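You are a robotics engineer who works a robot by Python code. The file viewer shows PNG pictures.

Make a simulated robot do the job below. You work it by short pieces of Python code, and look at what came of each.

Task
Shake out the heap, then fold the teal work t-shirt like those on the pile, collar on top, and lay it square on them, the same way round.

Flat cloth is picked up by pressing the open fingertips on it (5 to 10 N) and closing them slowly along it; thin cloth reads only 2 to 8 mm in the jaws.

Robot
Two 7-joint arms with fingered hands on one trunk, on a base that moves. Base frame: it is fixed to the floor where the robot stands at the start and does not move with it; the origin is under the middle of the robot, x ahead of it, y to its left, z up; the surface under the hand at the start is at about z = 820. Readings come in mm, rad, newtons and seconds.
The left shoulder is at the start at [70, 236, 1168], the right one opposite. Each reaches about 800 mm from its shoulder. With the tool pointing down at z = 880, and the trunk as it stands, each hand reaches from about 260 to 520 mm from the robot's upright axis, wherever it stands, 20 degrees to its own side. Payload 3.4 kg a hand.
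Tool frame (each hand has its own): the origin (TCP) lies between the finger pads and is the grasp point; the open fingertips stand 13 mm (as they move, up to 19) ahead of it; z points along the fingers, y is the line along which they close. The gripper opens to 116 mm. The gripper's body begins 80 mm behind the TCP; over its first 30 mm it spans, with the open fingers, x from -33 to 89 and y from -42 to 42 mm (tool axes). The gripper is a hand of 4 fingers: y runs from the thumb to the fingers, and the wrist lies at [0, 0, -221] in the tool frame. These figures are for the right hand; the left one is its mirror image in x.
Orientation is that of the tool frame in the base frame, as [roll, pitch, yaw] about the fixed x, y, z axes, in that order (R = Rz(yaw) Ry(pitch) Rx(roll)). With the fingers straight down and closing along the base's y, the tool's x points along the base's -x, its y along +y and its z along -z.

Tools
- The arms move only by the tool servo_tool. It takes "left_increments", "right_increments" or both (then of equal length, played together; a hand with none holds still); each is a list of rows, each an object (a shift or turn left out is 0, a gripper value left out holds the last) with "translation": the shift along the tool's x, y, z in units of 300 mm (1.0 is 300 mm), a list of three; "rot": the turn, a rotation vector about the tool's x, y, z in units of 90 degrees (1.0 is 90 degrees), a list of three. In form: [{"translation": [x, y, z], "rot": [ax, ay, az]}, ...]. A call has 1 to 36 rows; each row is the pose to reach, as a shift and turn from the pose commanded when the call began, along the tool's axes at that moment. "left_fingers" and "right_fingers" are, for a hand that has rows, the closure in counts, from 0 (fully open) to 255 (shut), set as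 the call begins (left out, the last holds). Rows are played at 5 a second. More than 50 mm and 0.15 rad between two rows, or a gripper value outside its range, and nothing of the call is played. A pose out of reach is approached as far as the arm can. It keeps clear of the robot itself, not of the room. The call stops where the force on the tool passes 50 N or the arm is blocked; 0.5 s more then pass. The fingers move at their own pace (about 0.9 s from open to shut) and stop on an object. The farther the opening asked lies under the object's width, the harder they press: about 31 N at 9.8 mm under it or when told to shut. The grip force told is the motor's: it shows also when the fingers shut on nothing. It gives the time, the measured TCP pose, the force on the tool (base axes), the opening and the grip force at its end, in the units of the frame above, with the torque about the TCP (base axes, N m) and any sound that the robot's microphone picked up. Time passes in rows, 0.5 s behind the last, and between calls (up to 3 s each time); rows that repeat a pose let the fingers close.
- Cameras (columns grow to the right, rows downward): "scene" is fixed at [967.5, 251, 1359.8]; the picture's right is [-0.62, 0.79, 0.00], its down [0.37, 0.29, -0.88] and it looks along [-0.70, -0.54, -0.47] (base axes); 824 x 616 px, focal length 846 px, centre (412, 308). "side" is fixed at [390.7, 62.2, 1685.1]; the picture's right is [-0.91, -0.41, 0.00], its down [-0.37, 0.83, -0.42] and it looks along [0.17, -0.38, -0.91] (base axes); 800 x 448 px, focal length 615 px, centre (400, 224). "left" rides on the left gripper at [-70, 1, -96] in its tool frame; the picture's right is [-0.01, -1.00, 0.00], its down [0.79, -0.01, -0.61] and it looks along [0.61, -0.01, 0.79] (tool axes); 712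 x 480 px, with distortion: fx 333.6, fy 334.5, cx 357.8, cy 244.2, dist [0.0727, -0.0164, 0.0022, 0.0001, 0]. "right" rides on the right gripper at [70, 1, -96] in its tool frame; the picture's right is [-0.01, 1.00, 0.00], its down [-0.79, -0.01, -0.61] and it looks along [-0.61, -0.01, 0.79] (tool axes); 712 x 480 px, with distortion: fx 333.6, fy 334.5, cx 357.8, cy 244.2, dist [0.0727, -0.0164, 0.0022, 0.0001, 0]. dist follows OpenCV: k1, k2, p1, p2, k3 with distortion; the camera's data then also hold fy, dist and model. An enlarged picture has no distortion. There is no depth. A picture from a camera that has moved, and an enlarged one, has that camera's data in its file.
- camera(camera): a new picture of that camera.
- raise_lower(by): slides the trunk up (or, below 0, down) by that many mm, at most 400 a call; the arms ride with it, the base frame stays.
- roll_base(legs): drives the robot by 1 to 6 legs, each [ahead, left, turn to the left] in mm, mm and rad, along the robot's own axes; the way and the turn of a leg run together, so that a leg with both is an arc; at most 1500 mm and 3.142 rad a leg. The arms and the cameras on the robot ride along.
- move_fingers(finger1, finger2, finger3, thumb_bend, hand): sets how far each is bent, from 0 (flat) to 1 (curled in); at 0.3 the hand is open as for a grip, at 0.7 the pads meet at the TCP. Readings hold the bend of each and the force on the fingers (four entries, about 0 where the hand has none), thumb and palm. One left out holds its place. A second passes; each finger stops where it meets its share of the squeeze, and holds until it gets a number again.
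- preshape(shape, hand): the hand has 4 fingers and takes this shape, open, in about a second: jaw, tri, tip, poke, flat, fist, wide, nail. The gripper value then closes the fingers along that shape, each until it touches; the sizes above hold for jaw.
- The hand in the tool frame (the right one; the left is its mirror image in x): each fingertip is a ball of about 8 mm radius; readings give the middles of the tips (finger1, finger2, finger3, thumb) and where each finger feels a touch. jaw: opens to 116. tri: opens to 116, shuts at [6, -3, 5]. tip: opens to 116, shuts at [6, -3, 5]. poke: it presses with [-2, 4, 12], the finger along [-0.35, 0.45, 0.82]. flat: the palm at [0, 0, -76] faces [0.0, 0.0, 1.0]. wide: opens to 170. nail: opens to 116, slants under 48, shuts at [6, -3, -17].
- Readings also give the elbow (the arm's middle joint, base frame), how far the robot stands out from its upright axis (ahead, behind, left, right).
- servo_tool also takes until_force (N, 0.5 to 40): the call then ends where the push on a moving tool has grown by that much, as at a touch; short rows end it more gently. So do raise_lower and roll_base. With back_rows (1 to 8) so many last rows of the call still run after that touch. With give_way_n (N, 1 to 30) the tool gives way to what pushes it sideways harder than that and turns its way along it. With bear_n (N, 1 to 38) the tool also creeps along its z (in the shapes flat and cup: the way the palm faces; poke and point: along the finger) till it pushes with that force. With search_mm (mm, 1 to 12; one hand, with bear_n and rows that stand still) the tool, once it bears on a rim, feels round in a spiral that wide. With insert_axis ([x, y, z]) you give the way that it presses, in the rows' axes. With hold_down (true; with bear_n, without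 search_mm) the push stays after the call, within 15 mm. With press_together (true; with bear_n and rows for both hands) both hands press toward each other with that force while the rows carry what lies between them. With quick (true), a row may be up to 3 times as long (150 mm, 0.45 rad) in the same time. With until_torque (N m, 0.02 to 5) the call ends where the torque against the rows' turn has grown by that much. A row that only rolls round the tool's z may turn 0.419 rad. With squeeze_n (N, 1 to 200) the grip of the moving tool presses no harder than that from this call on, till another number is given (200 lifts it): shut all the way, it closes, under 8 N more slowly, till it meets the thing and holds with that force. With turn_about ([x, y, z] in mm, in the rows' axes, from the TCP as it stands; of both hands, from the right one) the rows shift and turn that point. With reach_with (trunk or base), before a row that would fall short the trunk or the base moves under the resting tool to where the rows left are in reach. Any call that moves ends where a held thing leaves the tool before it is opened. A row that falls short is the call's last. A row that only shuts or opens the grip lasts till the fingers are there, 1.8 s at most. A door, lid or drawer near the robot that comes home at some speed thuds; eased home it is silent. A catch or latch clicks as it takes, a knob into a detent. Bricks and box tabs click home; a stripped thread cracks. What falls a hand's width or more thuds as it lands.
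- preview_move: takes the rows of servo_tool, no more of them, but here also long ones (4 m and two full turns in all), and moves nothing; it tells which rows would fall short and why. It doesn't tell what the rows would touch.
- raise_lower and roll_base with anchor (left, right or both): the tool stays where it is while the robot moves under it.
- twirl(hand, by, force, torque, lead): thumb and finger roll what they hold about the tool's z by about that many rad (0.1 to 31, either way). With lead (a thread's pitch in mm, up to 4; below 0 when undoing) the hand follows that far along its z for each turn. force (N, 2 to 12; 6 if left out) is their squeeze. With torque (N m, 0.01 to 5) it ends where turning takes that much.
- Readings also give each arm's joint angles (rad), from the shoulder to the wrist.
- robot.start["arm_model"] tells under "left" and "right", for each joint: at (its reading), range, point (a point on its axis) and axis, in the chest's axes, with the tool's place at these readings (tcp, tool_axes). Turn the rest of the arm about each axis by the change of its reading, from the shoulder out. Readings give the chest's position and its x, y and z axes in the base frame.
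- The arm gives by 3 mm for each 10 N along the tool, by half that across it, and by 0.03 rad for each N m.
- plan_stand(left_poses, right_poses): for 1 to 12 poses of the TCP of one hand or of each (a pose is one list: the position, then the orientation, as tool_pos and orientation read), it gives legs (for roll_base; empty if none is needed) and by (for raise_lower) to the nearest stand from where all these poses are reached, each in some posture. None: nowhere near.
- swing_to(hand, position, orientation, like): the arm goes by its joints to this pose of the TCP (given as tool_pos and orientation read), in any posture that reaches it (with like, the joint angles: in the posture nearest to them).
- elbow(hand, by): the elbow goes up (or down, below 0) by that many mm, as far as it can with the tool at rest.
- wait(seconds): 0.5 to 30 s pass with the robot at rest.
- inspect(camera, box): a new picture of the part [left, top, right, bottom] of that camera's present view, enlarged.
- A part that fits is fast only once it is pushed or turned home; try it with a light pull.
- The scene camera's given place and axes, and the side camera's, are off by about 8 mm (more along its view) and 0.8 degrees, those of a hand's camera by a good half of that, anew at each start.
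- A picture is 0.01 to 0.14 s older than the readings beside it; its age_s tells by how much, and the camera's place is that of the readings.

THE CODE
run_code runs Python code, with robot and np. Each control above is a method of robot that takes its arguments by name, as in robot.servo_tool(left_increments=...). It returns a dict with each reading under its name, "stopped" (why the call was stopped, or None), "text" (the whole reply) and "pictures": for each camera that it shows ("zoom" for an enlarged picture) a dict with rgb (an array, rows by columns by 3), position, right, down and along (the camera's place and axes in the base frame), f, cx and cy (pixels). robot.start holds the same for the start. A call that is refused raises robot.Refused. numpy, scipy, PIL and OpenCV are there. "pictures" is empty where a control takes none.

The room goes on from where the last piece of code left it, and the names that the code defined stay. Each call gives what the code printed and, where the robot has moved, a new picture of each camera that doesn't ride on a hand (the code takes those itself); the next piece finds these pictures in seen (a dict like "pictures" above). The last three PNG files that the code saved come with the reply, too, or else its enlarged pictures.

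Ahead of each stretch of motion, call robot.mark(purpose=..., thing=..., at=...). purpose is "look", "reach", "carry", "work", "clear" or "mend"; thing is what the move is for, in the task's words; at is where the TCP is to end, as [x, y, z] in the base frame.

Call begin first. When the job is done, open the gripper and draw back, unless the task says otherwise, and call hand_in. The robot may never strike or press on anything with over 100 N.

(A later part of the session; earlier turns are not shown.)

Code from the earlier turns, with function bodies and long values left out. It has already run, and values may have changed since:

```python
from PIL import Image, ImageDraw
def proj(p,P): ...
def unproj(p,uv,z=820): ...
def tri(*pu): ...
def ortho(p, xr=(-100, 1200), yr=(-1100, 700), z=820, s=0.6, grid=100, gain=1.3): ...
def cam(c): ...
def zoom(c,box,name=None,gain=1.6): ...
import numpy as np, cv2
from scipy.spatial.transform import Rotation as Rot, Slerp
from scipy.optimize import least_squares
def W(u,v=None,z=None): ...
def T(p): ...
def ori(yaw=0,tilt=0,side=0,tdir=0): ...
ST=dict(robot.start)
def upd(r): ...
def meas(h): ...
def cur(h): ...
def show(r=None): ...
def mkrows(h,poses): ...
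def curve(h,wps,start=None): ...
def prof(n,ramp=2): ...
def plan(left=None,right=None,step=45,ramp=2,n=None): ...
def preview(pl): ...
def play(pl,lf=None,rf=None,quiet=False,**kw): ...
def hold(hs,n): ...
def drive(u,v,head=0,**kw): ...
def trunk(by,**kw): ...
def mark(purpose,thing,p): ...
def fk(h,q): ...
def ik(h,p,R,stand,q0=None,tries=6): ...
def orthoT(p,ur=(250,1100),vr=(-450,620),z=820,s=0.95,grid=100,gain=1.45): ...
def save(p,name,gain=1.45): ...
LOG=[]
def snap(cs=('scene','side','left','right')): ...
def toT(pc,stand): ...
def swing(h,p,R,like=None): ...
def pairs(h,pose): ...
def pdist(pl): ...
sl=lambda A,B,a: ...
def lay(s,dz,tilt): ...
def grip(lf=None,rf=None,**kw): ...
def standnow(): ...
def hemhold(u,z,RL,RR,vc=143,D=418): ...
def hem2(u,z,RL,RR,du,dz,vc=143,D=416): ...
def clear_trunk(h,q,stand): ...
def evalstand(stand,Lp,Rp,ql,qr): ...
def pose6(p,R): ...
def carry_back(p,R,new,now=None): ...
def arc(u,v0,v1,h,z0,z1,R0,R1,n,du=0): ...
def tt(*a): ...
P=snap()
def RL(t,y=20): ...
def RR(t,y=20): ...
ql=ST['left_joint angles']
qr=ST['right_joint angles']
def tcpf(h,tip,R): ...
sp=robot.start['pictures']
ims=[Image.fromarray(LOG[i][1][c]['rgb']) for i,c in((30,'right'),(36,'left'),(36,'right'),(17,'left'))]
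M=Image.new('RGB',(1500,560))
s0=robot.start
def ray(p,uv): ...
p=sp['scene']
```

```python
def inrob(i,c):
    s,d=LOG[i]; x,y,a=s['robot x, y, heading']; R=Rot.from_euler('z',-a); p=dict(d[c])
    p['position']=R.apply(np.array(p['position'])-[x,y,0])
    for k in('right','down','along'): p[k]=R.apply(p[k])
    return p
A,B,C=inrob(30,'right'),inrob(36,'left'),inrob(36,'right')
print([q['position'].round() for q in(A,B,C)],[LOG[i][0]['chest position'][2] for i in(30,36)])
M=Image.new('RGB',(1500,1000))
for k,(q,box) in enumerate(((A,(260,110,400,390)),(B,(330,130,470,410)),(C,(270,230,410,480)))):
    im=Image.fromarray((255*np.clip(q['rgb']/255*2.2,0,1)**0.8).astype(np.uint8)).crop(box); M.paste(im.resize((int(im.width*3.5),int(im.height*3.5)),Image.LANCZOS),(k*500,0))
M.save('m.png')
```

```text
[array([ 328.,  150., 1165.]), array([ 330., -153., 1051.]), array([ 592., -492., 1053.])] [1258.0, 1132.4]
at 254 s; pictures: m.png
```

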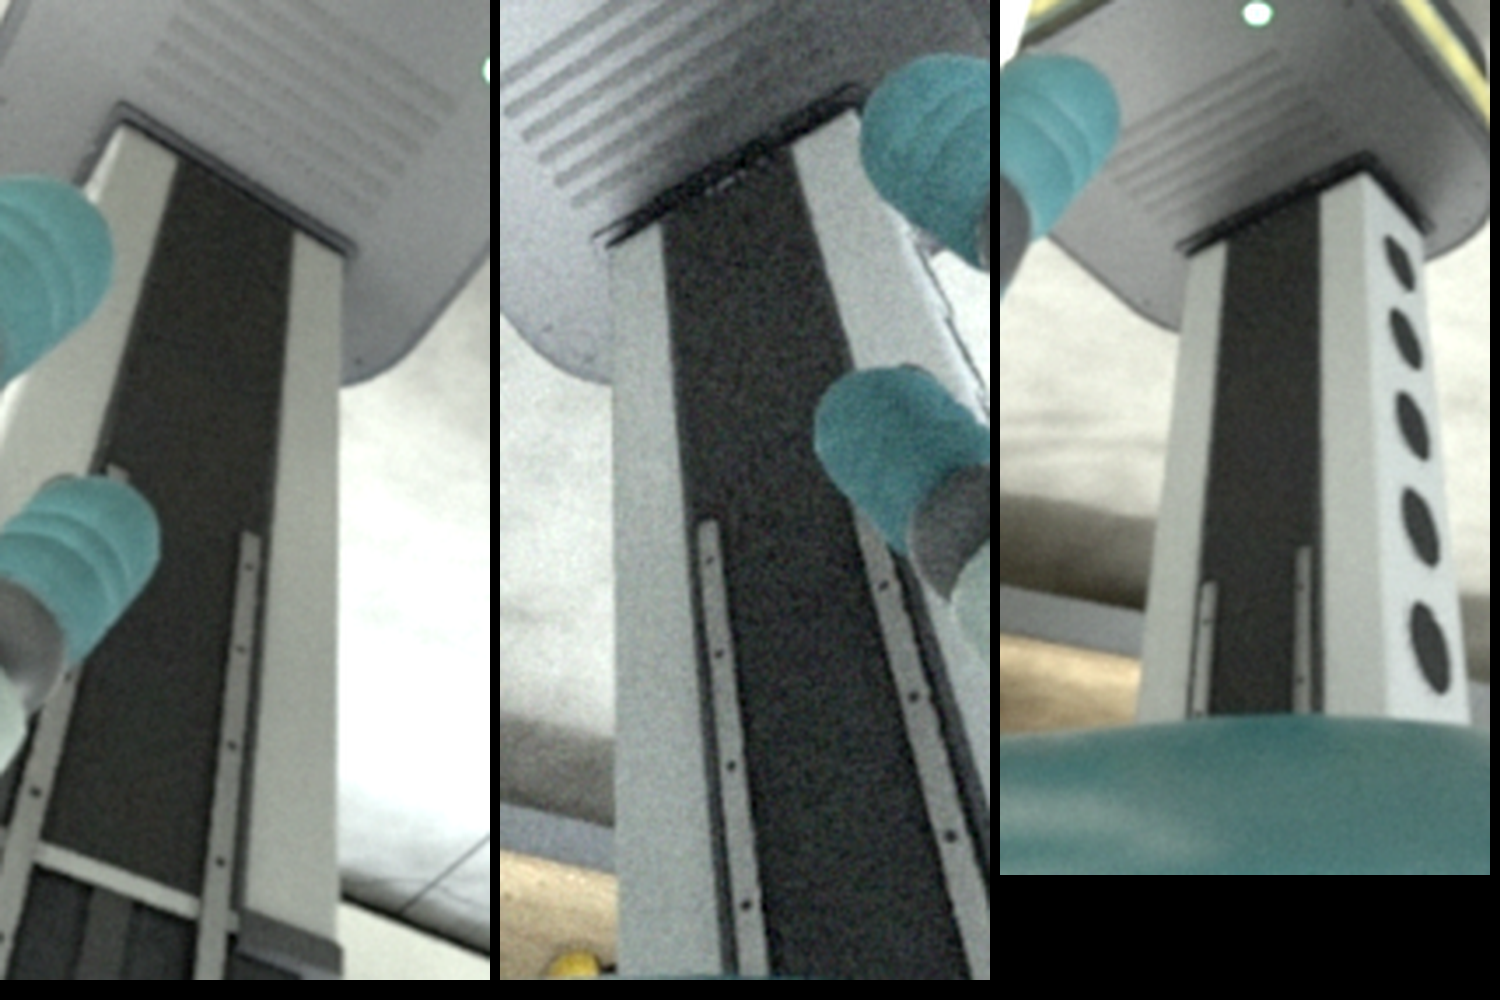

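```python
def px(k,x,y):
    b=((260,110),(330,130),(270,230))[k]; return (b[0]+(x-500*k)/3.5,b[1]+y/3.5)
print('foot L',tri((A,px(0,124,124)),(B,px(1,610,250)),(C,px(2,1188,258))))
print('foot R',tri((A,px(0,343,257)),(B,px(1,852,110)),(C,px(2,1365,172))))
print('rail L',tri((A,px(0,115,468)),(B,px(1,709,522)),(C,px(2,1209,584))))
print('rail R',tri((A,px(0,250,534)),(C,px(2,1304,548))))
print('rail R / scene',tri((A,px(0,250,534)),(sp['scene'],(682,430))))
```

```text
foot L (array([-55.06662708,  96.76191829, 265.18183294]), [3.1, 5.8, 3.1])
foot R (array([ -54.71520319, -109.57213777,  267.04809217]), [2.9, 4.8, 2.3])
rail L (array([-64.58308244,  35.59082648, 613.26433293]), [25.6, 15.3, 13.2])
rail R (array([-67.18441692, -48.85156155, 621.82168851]), [19.8, 19.8])
rail R / scene (array([-111.02258723,  -71.06727157,  595.57980547]), [0.4, 0.4])
at 254 s; pictures: none, as the robot has not moved
```

```python
mark('reach','teal work t-shirt (shoulders)',(957,241,834))
drive(350,135,0)
O0=ori(0,0)
pl=plan(left=[((950,241,915),O0),((957,241,890),O0)],right=[((947,43,915),O0),((947,43,890),O0)],step=45)
r=preview(pl); print(pdist(pl))
for h in('left','right'):
    s=1 if h=='right' else -1
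    print(h,[int(T(p+R.apply([s*90,0,-96]))[0]) for p,R in pl[h]])
```

```text
t 255.7 stop None base [354. 140.] 0.2 chest z 1131.7
  left [913.9 185.1 935.4] z [ 0.11  0.   -0.99] y [-0.01  1.    0.  ] F [4.  5.4 1.4] w 0.0 g 31.4 ff [0.0, 0.0, 0.0, 0.0, 0.0, 0.0] 
     q [ 1.59  0.26 -1.52  1.24 -1.66  1.57 -0.59] elb [ 693.  420. 1138.]
  right [955.9 -13.3 965.5] z [ 0.34  0.   -0.94] y [ 0.01 -1.   -0.  ] F [3.3 3.5 2. ] w 44.3 g 0.0 ff [0.0, 0.1, 0.1, 0.0, 0.1, 0.1] 
     q [ 1.72  0.6  -1.64  1.48 -1.72  1.37 -0.68] elb [ 661. -228. 1165.]
15 rows; every row is in reach
left fingertips at the last pose, as now bent (base frame): [[974.0, -131.0, 885.0], [967.0, -169.0, 887.0], [975.0, -173.0, 887.0], [983.0, -134.0, 888.0]]
right fingertips at the last pose, as now bent (base frame): [[854.0, -336.0, 886.0], [869.0, -301.0, 885.0], [924.0, -325.0, 885.0], [909.0, -360.0, 885.0]]
[203, 200, 194, 189, 183, 177, 172, 167, 163, 160, 158, 158, 159, 160, 160]
left [992, 990, 987, 984, 981, 978, 975, 971, 968, 964, 960, 955, 951, 953, 956]
right [1008, 1008, 1008, 1006, 1004, 1000, 995, 990, 983, 976, 968, 959, 950, 946, 946]
at 256 s; pictures: scene, side
```

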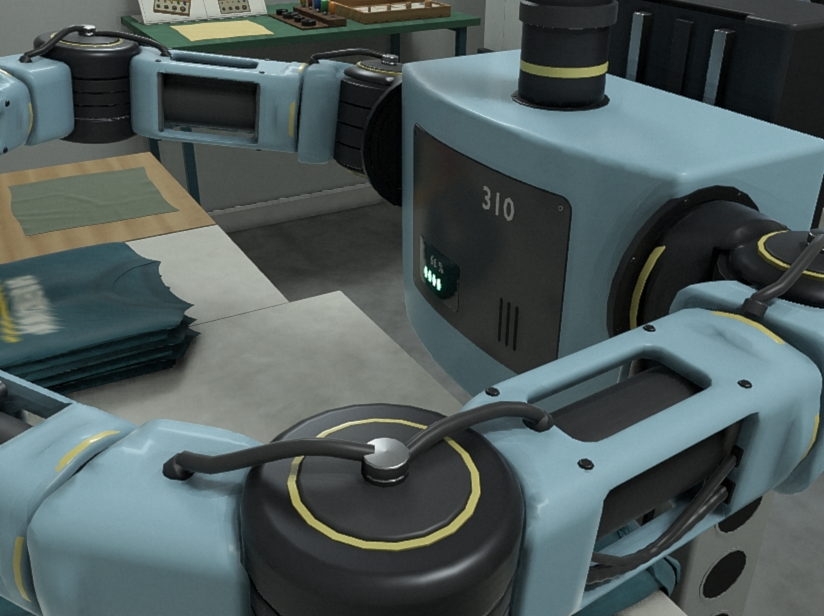

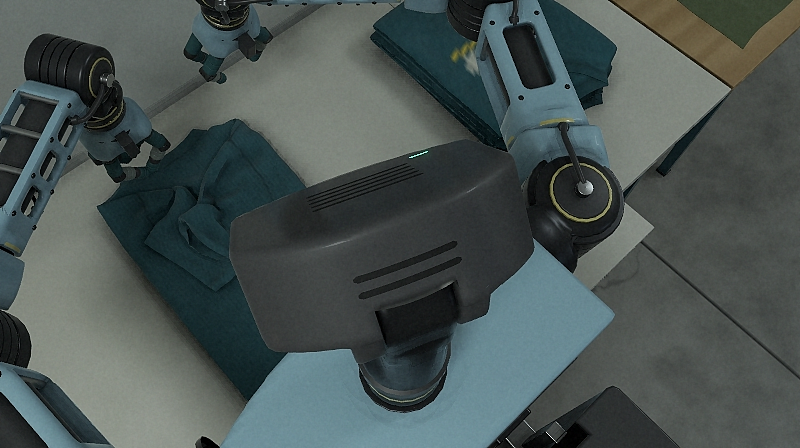

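```python
P0=snap(); orthoT(P0['left'],(820,1020),(0,320),826,3,20,gain=1.1).save('o0.png')
pl=plan(left=[((948,238,910),ori(-15,0)),((956,241,878),O0)],right=[((947,40,912),ori(15,2)),((947,43,878),O0)],step=45)
print('every row' in preview(pl)['text'])
play(pl,lf=163,rf=158)
P=snap()
M=Image.new('RGB',(1200,600))
M.paste(orthoT(P['left'],(870,1020),(170,320),826,4,10,gain=1.1),(0,0)); M.paste(orthoT(P['right'],(870,1020),(-30,120),826,4,10,gain=1.1),(600,0)); M.save('m.png')
```

```text
14 rows; every row is in reach
left fingertips at the last pose, as now bent (base frame): [[974.0, -131.0, 873.0], [966.0, -169.0, 875.0], [974.0, -172.0, 875.0], [982.0, -134.0, 876.0]]
right fingertips at the last pose, as now bent (base frame): [[854.0, -336.0, 874.0], [869.0, -301.0, 873.0], [924.0, -325.0, 873.0], [909.0, -360.0, 873.0]]
True
t 259.0 stop None base [355. 140.] 0.2 chest z 1131.7
  left [956.8 241.3 877.5] z [-0.01 -0.   -1.  ] y [-1.    0.    0.01] F [0.6 1.  0.4] w 42.0 g 0.1 ff [0.0, 0.0, 0.0, 0.0, 0.1, 0.0] 
     q [ 1.49  0.2  -1.51  0.85 -1.66  1.55  0.65] elb [ 694.  402. 1110.]
  right [948.2  43.2 877.4] z [ 0. -0. -1.] y [-1. -0. -0.] F [2.1 2.1 1.7] w 44.3 g 0.0 ff [0.0, 0.0, 0.0, 0.1, 0.0, 0.1] 
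     q [ 1.53  0.23 -1.61  0.94 -1.58  1.51  0.71] elb [ 694. -131. 1120.]
at 259 s; pictures: scene, side, o0.png, m.png
```

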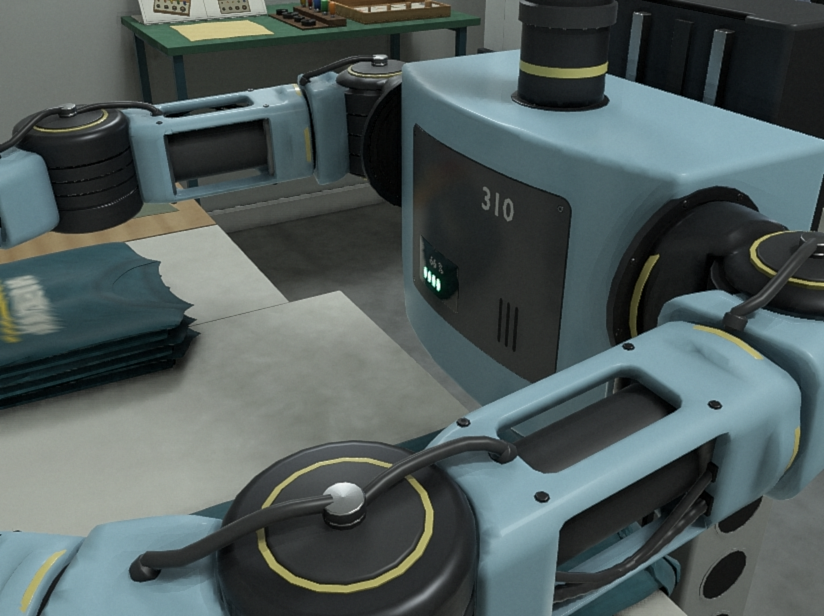

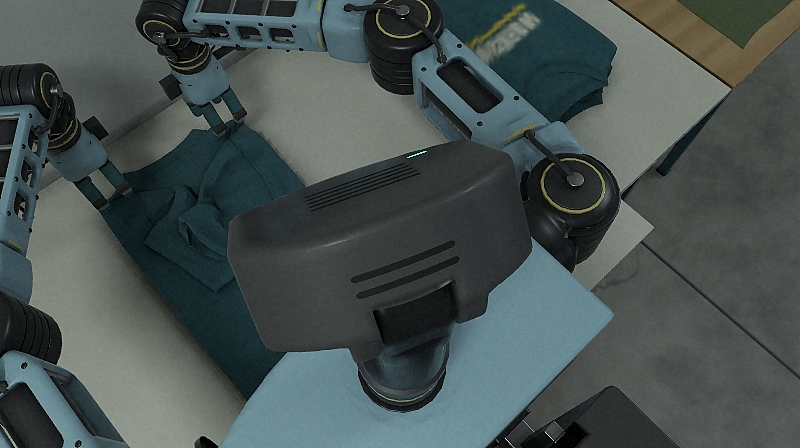

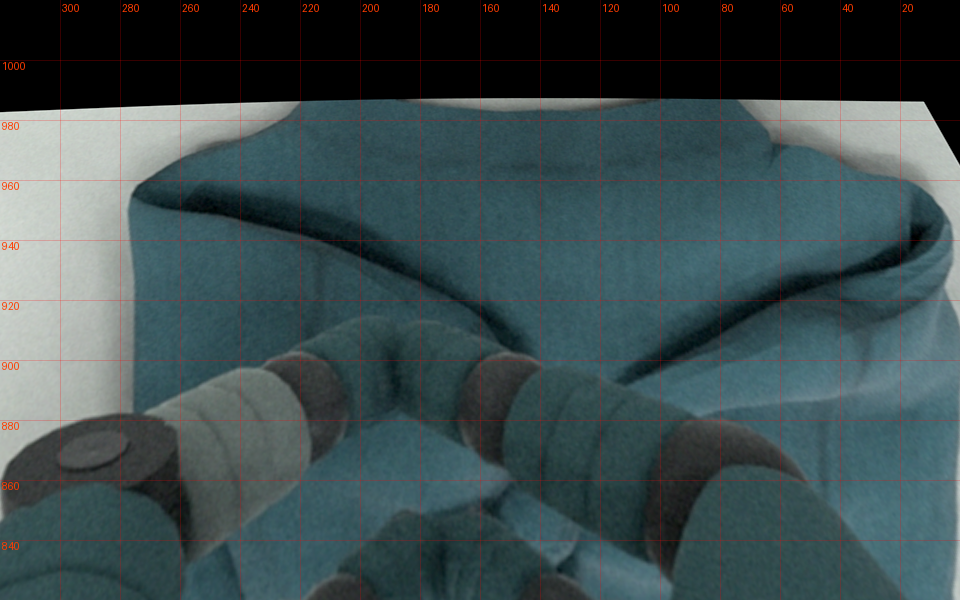

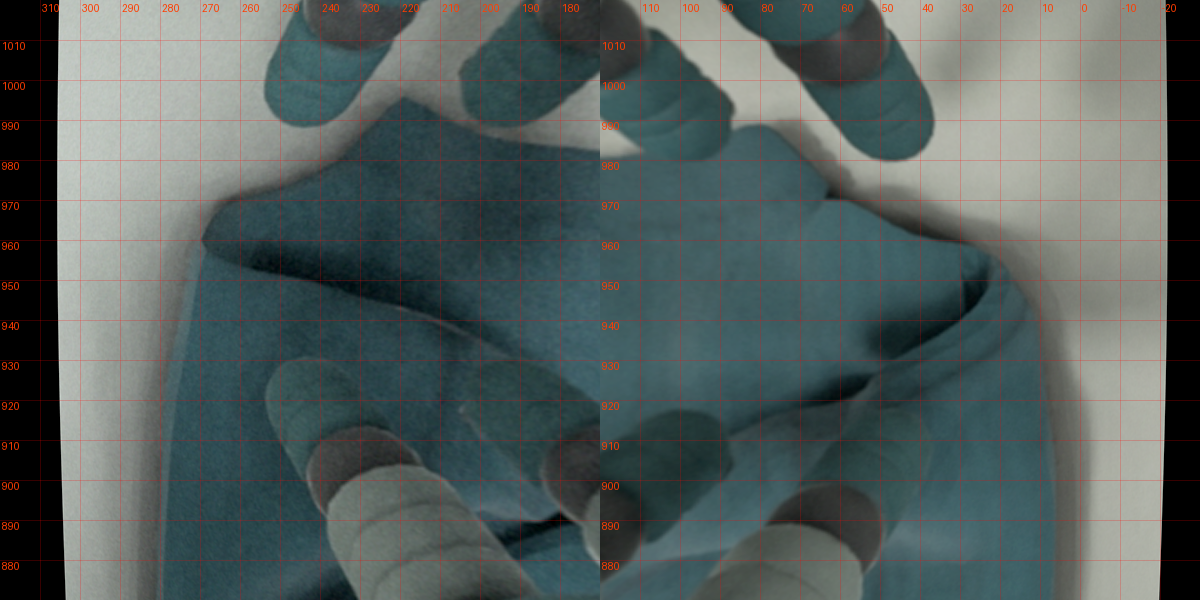

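```python
pl=plan(left=[((962,247,850),O0),((962,247,834),O0)],right=[((946.5,41,850),O0),((946.5,41,834),O0)],n=5)
print('every row' in preview(pl)['text'])
play(pl,lf=151,rf=148)
P=snap(); M=Image.new('RGB',(1424,960)); M.paste(Image.fromarray(P['left']['rgb']),(0,0)); M.paste(Image.fromarray(P['right']['rgb']),(712,0))
pl=plan(left=[((939,247,834),O0)],right=[((922.5,41,834),O0)],n=9,ramp=0)
for h in pl: pl[h]+=[pl[h][-1]]*2
play(pl,lf=255,rf=255,bear_n=6)
P=snap(); M.paste(Image.fromarray(P['left']['rgb']),(0,480)); M.paste(Image.fromarray(P['right']['rgb']),(712,480)); M.save('m.png')
```

```text
5 rows; every row is in reach
left fingertips at the last pose, as now bent (base frame): [[963.0, -120.0, 829.0], [948.0, -155.0, 829.0], [1002.0, -177.0, 829.0], [1016.0, -142.0, 830.0]]
right fingertips at the last pose, as now bent (base frame): [[853.0, -338.0, 830.0], [868.0, -303.0, 829.0], [923.0, -326.0, 829.0], [908.0, -361.0, 829.0]]
True
t 260.6 stop None base [355. 140.] 0.2 chest z 1131.9
  left [962.2 247.3 836.7] z [-0.01 -0.   -1.  ] y [-1.    0.    0.01] F [1.5 2.1 6.9] w 47.5 g 0.0 ff [0.0, 0.0, 0.1, 0.1, 0.0, 0.1] 
     q [ 1.42  0.15 -1.53  0.73 -1.68  1.48  0.57] elb [ 693.  389. 1092.]
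  right [946.7  41.2 836.7] z [-0. -0. -1.] y [-1. -0.  0.] F [3.1 1.5 8.8] w 48.1 g 0.2 ff [0.1, 0.0, 0.1, 0.1, 0.0, 0.1] 
     q [ 1.46  0.21 -1.64  0.89 -1.6   1.44  0.68] elb [ 693. -126. 1101.]
t 263.5 stop None base [355. 140.] 0.2 chest z 1131.7
  left [939.5 247.  838. ] z [-0. -0. -1.] y [-1.  0.  0.] F [2.4 1.2 5.6] w 0.0 g 31.1 ff [0.0, 0.1, 0.0, 0.0, 0.0, 0.0] 
     q [ 1.42  0.27 -1.54  0.98 -1.69  1.48  0.7 ] elb [ 690.  422. 1091.]
  right [923.3  41.7 838.6] z [ 0. -0. -1.] y [-1. -0. -0.] F [4.  1.6 7.2] w 0.0 g 30.8 ff [0.0, 0.0, 0.0, 0.0, 0.0, 0.1] 
     q [ 1.47  0.31 -1.64  1.1  -1.62  1.44  0.8 ] elb [ 689. -153. 1103.]
at 264 s; pictures: scene, side, m.png
```

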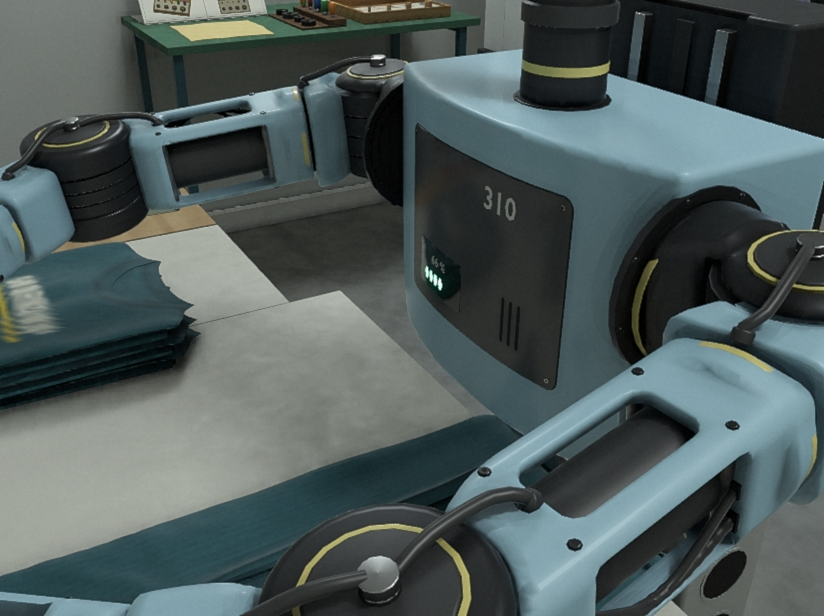

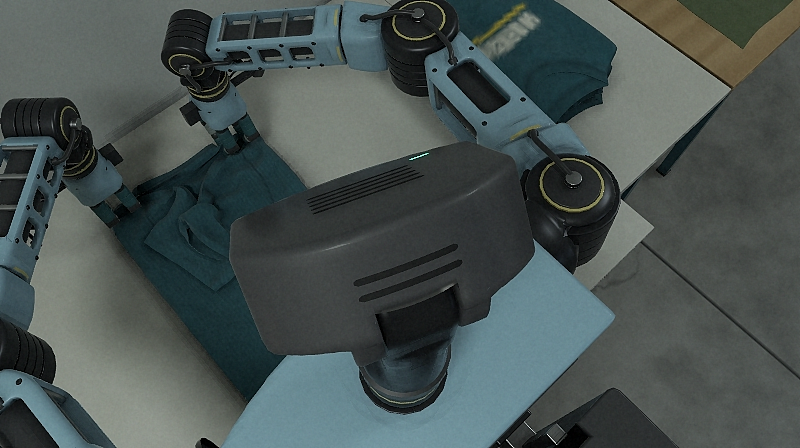

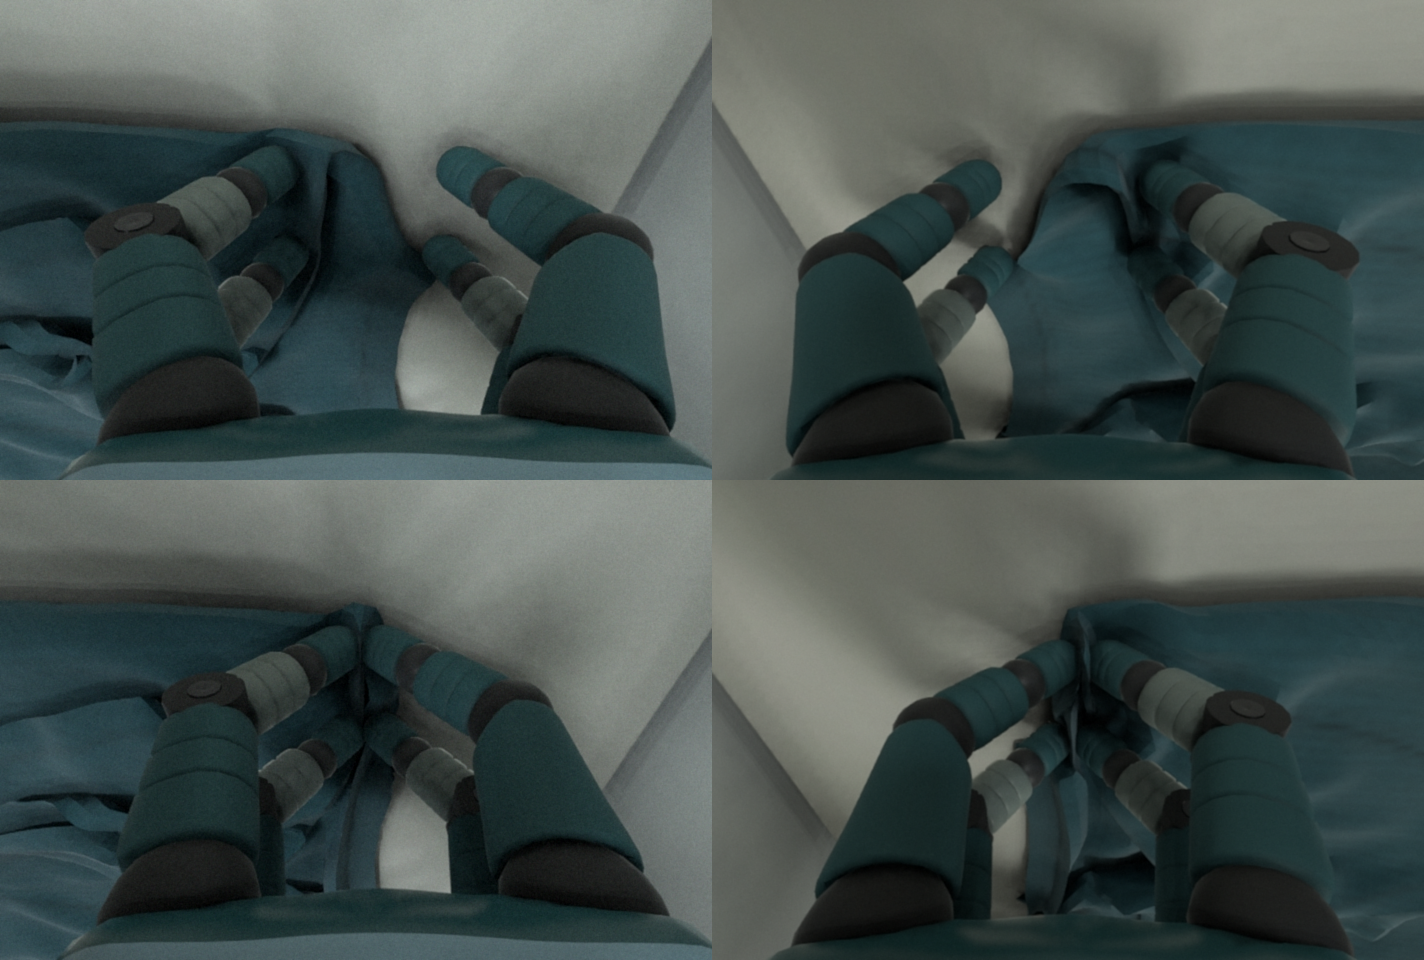

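```python
ql=ST['left_joint angles'];qr=ST['right_joint angles']
def chk(stand,pts,ql,qr):
    res={}
    for h,q,v,du in(('left',ql,247,0),('right',qr,41,0)):
        o=[]
        for u,z,t in pts:
            e,q=ik(h,(u,v,z),ori(0,t),stand,q0=q,tries=1);_,_,pp=fk(h,q)
            o.append((int(np.linalg.norm(pp[5]-pp[1])),int(clear_trunk(h,q,stand)),int(e)))
        res[h]=(o,q)
    return res
r=chk((355,140,0,1132),[(893,926,15),(836,1006,30),(785,1080,40)],ql,qr); print(r)
for ax in(60,80):
    print(ax,chk((ax,140,0,1132),[(785,1080,40),(785,1080,45)],r['left'][1],r['right'][1]))
for ax in(-100,-130,-160):
    print(ax,chk((ax,140,0,1132),[(600,1080,45),(480,1010,45),(400,930,42),(318,852,40)],ql,qr))
```

```text
{'left': ([(430, 228, 0), (333, 171, 0), (279, 97, 0)], array([ 1.77,  0.75, -1.29,  2.34, -1.89,  1.76,  1.51])), 'right': ([(432, 227, 0), (335, 168, 0), (281, 99, 0)], array([ 1.89,  0.75, -1.41,  2.33, -1.84,  1.68,  1.55]))}
60 {'left': ([(540, 283, 0), (524, 275, 0)], array([ 1.7 ,  0.31, -1.44,  1.08, -2.09,  1.22,  0.82])), 'right': ([(541, 281, 0), (525, 274, 0)], array([ 1.76,  0.3 , -1.54,  1.07, -2.02,  1.18,  0.85]))}
80 {'left': ([(522, 272, 0), (506, 265, 0)], array([ 1.7 ,  0.38, -1.44,  1.22, -2.11,  1.26,  0.89])), 'right': ([(523, 270, 0), (507, 263, 0)], array([ 1.77,  0.37, -1.54,  1.21, -2.04,  1.22,  0.92]))}
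-100 {'left': ([(500, 261, 0), (376, 197, 0), (311, 161, 0), (266, 87, 0)], array([ 1.32,  0.77, -1.79,  2.39, -2.68,  1.53,  1.73])), 'right': ([(501, 259, 0), (378, 194, 0), (314, 160, 0), (269, 86, 0)], array([ 1.44,  0.72, -1.9 ,  2.38, -2.63,  1.5 ,  1.82]))}
-130 {'left': ([(529, 278, 0), (406, 213, 0), (337, 175, 0), (289, 116, 0)], array([ 1.37,  0.76, -1.8 ,  2.3 , -2.63,  1.45,  1.69])), 'right': ([(530, 276, 0), (406, 211, 0), (340, 174, 0), (291, 115, 0)], array([ 1.48,  0.71, -1.9 ,  2.29, -2.59,  1.42,  1.77]))}
-160 {'left': ([(558, 293, 0), (434, 229, 0), (367, 192, 0), (313, 146, 0)], array([ 1.41,  0.74, -1.8 ,  2.2 , -2.58,  1.37,  1.65])), 'right': ([(558, 292, 0), (436, 226, 0), (369, 191, 0), (316, 145, 0)], array([ 1.57,  0.67, -1.96,  2.19, -2.53,  1.32,  1.76]))}
at 264 s; pictures: none, as the robot has not moved
```

```python
Lw=[((931,247,860),ori(0,4)),((894,247,926),ori(0,16)),((838,247,1006),ori(0,32)),((787,247,1078),ori(0,44))]
Rw=[((915,41,859),ori(0,4)),((881,41,919),ori(0,16)),((828,41,994),ori(0,32)),((779,41,1063),ori(0,44))]
pl=plan(left=Lw,right=Rw,step=32)
print('every row' in preview(pl)['text'])
mark('work','teal work t-shirt (half fold)',(317,247,852))
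play(pl)
P=snap(); M=Image.new('RGB',(1424,480)); M.paste(Image.fromarray(P['left']['rgb']),(0,0)); M.paste(Image.fromarray(P['right']['rgb']),(712,0)); M.save('m.png')
```

```text
11 rows; every row is in reach
left fingertips at the last pose, as now bent (base frame): [[823.0, -61.0, 1064.0], [809.0, -97.0, 1066.0], [821.0, -102.0, 1075.0], [835.0, -66.0, 1075.0]]
right fingertips at the last pose, as now bent (base frame): [[720.0, -282.0, 1049.0], [738.0, -248.0, 1051.0], [749.0, -253.0, 1061.0], [733.0, -286.0, 1060.0]]
True
t 266.2 stop None base [354. 140.] 0.2 chest z 1132.3
  left [ 785.2  246.6 1074.8] z [ 0.7  -0.   -0.72] y [-0.72  0.   -0.7 ] F [ 1.8  1.1 -1.3] w 0.0 g 30.9 ff [0.1, 0.0, 0.1, 0.0, 0.0, 0.0] 
     q [ 1.78  0.78 -1.35  2.4  -1.97  1.73  1.54] elb [ 630.  548. 1184.]
  right [ 778.8   40.2 1060.6] z [ 0.69  0.   -0.72] y [-0.72  0.   -0.69] F [3.1 4.8 3.7] w 0.0 g 31.0 ff [0.1, 0.1, 0.0, 0.1, 0.1, 0.0] 
     q [ 1.9   0.76 -1.49  2.42 -1.95  1.65  1.63] elb [ 627. -265. 1205.]
at 267 s; pictures: scene, side, m.png
```

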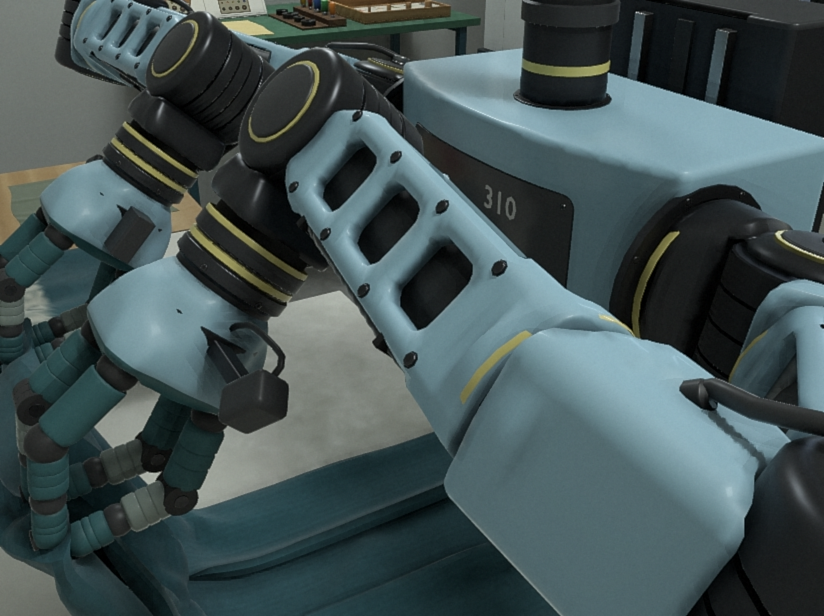

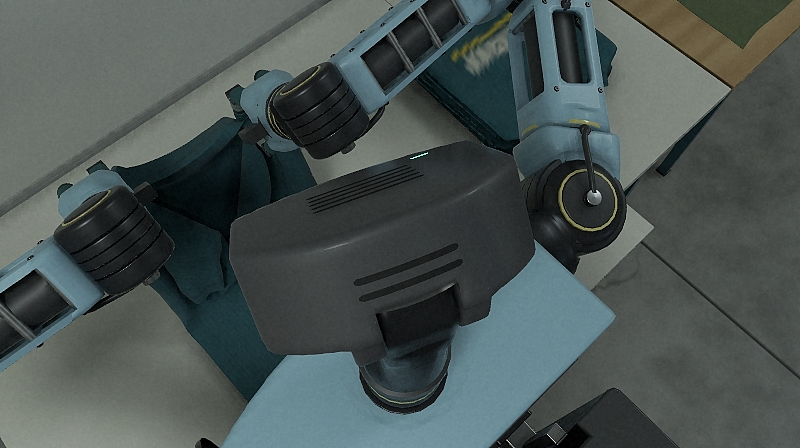

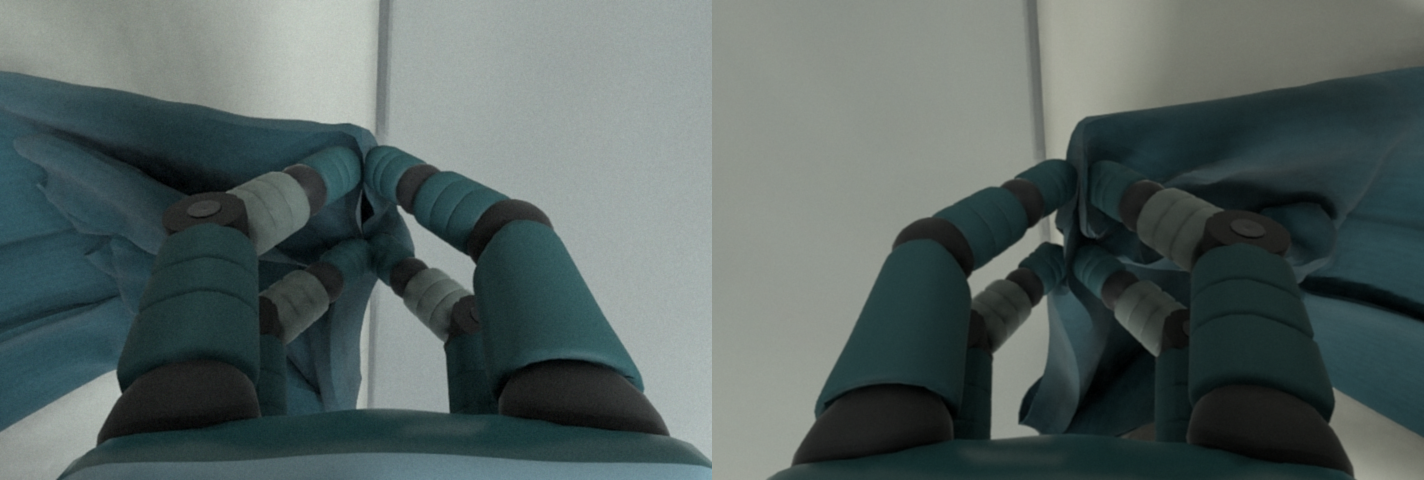

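```python
drive(60,140,0,anchor='both')
P=snap(); M=Image.new('RGB',(1424,480)); M.paste(Image.fromarray(P['left']['rgb']),(0,0)); M.paste(Image.fromarray(P['right']['rgb']),(712,0)); M.save('m.png')
zoom('side',[100,80,500,448],'z1.png',1.8)
orthoT(P['side'],(280,760),(-100,380),826,1.8,50).save('o1.png')
```

```text
t 273.9 stop None base [ 55. 141.] -0.1 chest z 1132.5
  left [ 783.9  246.  1074.6] z [ 0.7   0.01 -0.72] y [-0.72  0.   -0.7 ] F [ 1.2  1.3 -1.4] w 0.0 g 31.1 ff [0.1, 0.0, 0.0, 0.0, 0.0, 0.0] 
     q [ 1.71  0.31 -1.45  1.07 -2.08  1.22  0.82] elb [ 392.  431. 1173.]
  right [ 777.3   40.2 1060.3] z [ 0.69 -0.   -0.72] y [-0.72  0.   -0.69] F [2.5 4.9 3.8] w 0.0 g 31.3 ff [0.0, 0.1, 0.0, 0.0, 0.1, 0.0] 
     q [ 1.74  0.31 -1.56  1.11 -2.03  1.18  0.88] elb [ 388. -155. 1179.]
at 274 s; pictures: scene, side, m.png, z1.png, o1.png
```

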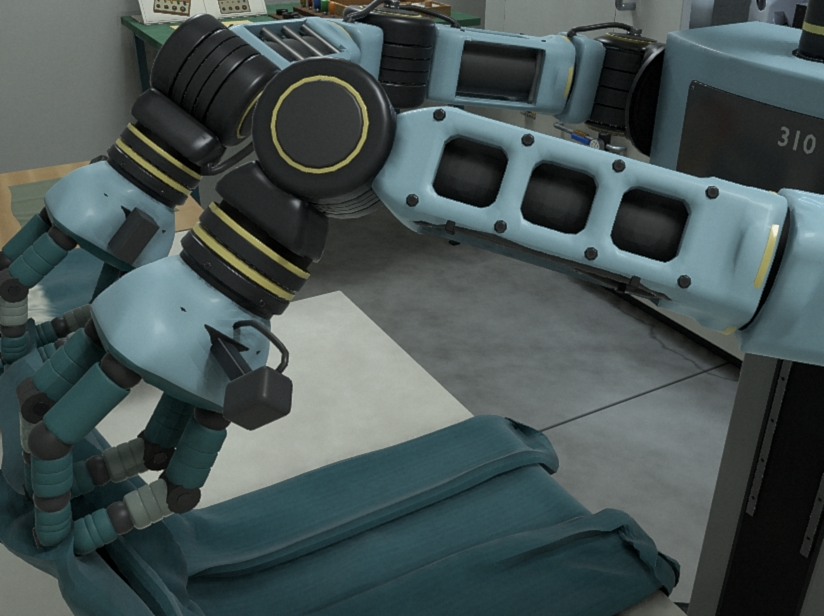

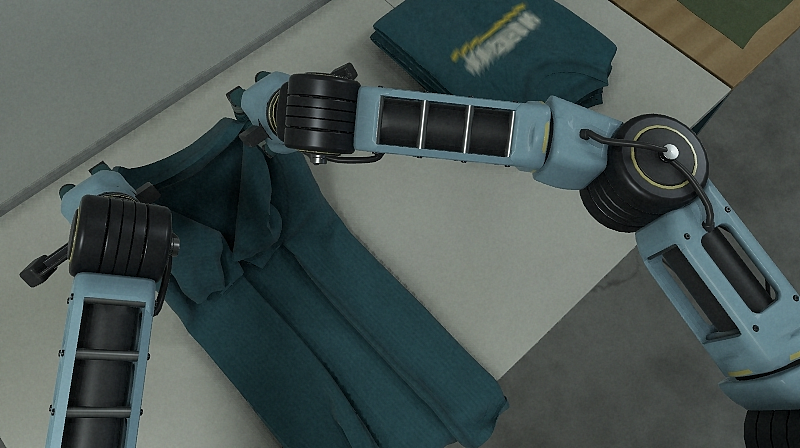

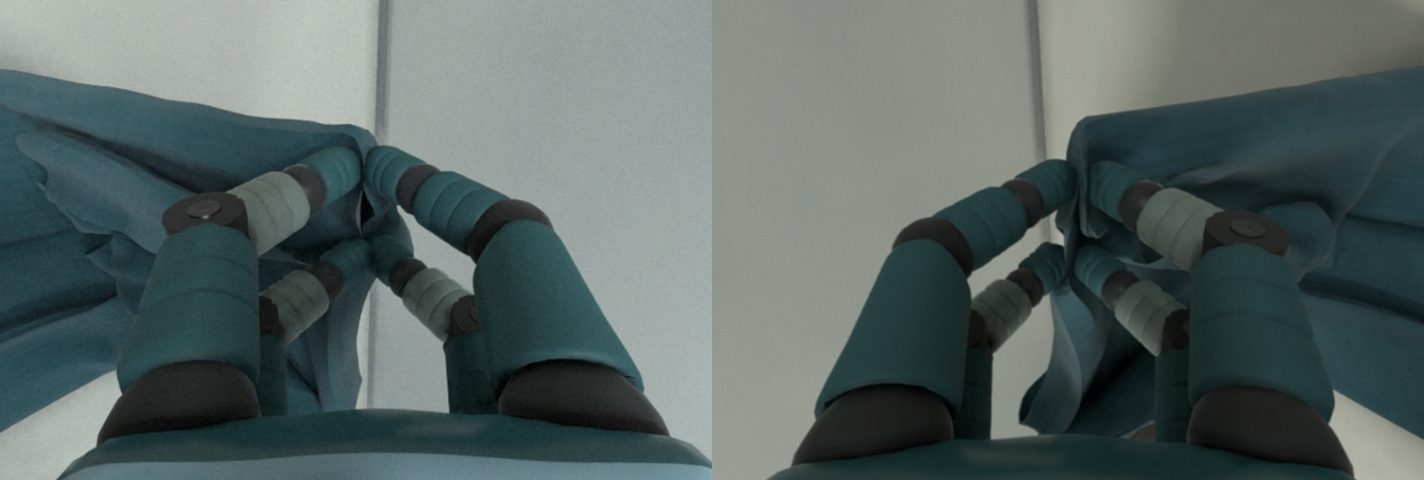

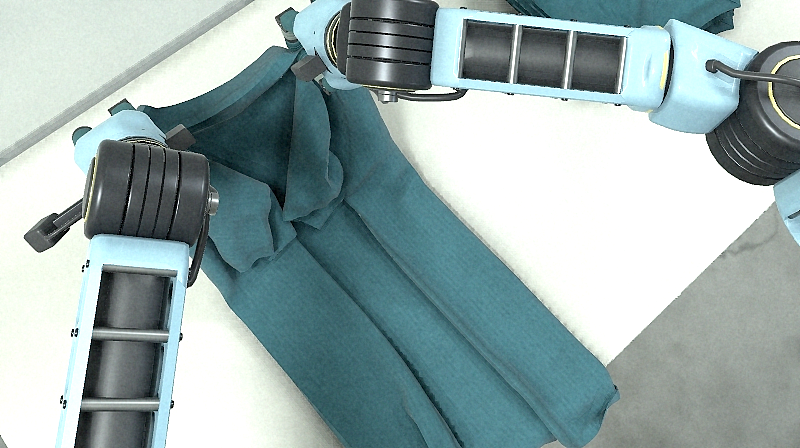

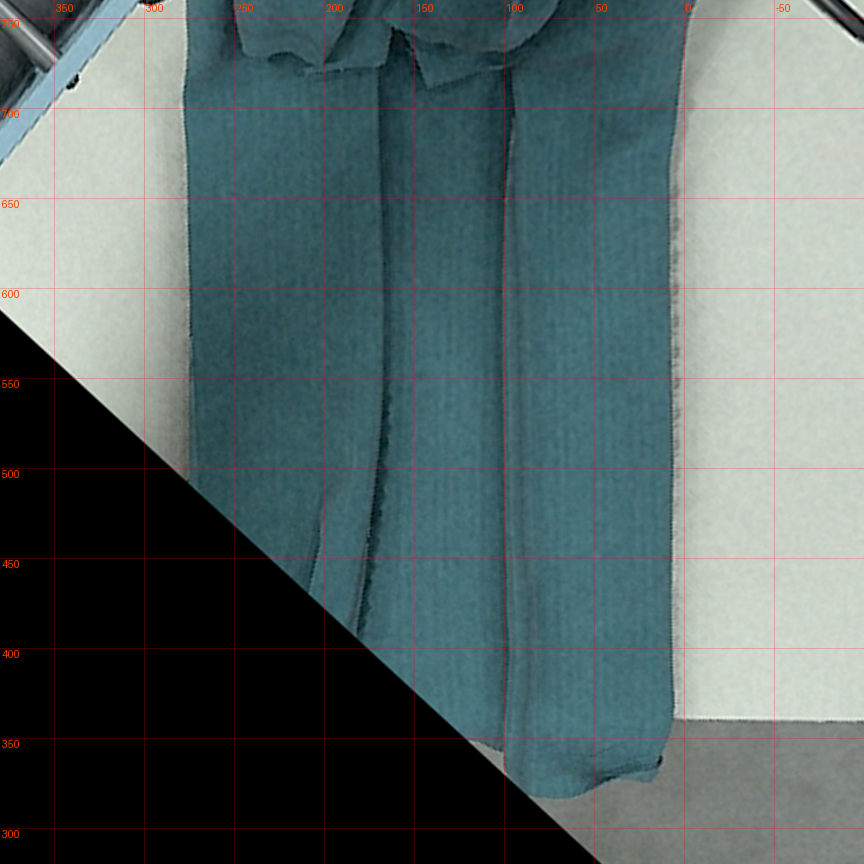

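```python
O45=ori(0,44)
Lw=[((596,246,1128),O45),((548,246,1083),O45),((461,246,995),O45),((371,246,904),O45),((316,246,854),O45)]
Rw=[((596,39,1111),O45),((556,39,1074),O45),((470,39,987),O45),((384,39,900),O45),((332,39,854),O45)]
new=(-125,140,0,1132)
pv=plan(left=[carry_back(p,R,new) for p,R in Lw],right=[carry_back(p,R,new) for p,R in Rw],step=40)
r=preview(pv); ok='every row' in r['text']; print(ok)
if ok:
    drive(-125,140,0)
    pl=plan(left=Lw,right=Rw,step=40); ok='every row' in preview(pl)['text']
    if ok:
        n=len(pl['left']); play(pl)
P=snap(); M=Image.new('RGB',(1424,480)); M.paste(Image.fromarray(P['left']['rgb']),(0,0)); M.paste(Image.fromarray(P['right']['rgb']),(712,0)); M.save('m.png')
orthoT(P['side'],(240,760),(-100,380),835,1.8,50).save('o1.png')
orthoT(P['scene'],(240,760),(-100,380),835,1.8,50).save('o2.png')
```

```text
14 rows; every row is in reach
left fingertips at the last pose, as now bent (base frame): [[556.0, 51.0, 844.0], [543.0, 15.0, 850.0], [551.0, 12.0, 854.0], [567.0, 45.0, 854.0]]
right fingertips at the last pose, as now bent (base frame): [[473.0, -179.0, 843.0], [491.0, -146.0, 845.0], [502.0, -150.0, 856.0], [485.0, -184.0, 854.0]]
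True
t 276.6 stop None base [-124.  142.] 0.1 chest z 1132.5
  left [ 605.1  248.2 1074.9] z [ 0.7   0.01 -0.72] y [-0.72 -0.   -0.7 ] F [ 1.2  1.  -1.5] w 0.0 g 31.5 ff [0.0, 0.0, 0.1, 0.1, 0.0, 0.0] 
     q [ 1.71  0.31 -1.45  1.07 -2.08  1.22  0.82] elb [ 213.  433. 1173.]
  right [ 599.2   42.4 1060.6] z [ 0.69 -0.   -0.72] y [-0.72  0.   -0.69] F [2.4 5.3 3.7] w 0.0 g 31.3 ff [0.1, 0.1, 0.1, 0.1, 0.0, 0.1] 
     q [ 1.74  0.32 -1.56  1.11 -2.03  1.18  0.88] elb [ 212. -153. 1179.]
14 rows; every row is in reach
left fingertips at the last pose, as now bent (base frame): [[391.0, 122.0, 843.0], [378.0, 86.0, 849.0], [386.0, 83.0, 853.0], [402.0, 116.0, 853.0]]
right fingertips at the last pose, as now bent (base frame): [[308.0, -109.0, 842.0], [326.0, -75.0, 844.0], [337.0, -80.0, 855.0], [320.0, -114.0, 853.0]]
t 279.9 stop None base [-124.  142.] 0.1 chest z 1133.1
  left [315.5 246.7 853.9] z [ 0.7  -0.   -0.72] y [-0.72 -0.   -0.7 ] F [ 2.1  0.9 -0.4] w 0.0 g 31.0 ff [0.1, 0.0, 0.0, 0.1, 0.1, 0.0] 
     q [ 1.31  0.77 -1.8   2.35 -2.77  1.51  1.73] elb [ 154.  546. 1071.]
  right [331.5  39.  854.1] z [ 0.7  -0.   -0.72] y [-0.72  0.   -0.7 ] F [3.3 5.1 3.6] w 0.0 g 31.0 ff [0.1, 0.0, 0.0, 0.0, 0.0, 0.0] 
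     q [ 1.42  0.72 -1.88  2.29 -2.71  1.46  1.77] elb [ 166. -255. 1091.]
at 280 s; pictures: scene, side, m.png, o1.png, o2.png
```

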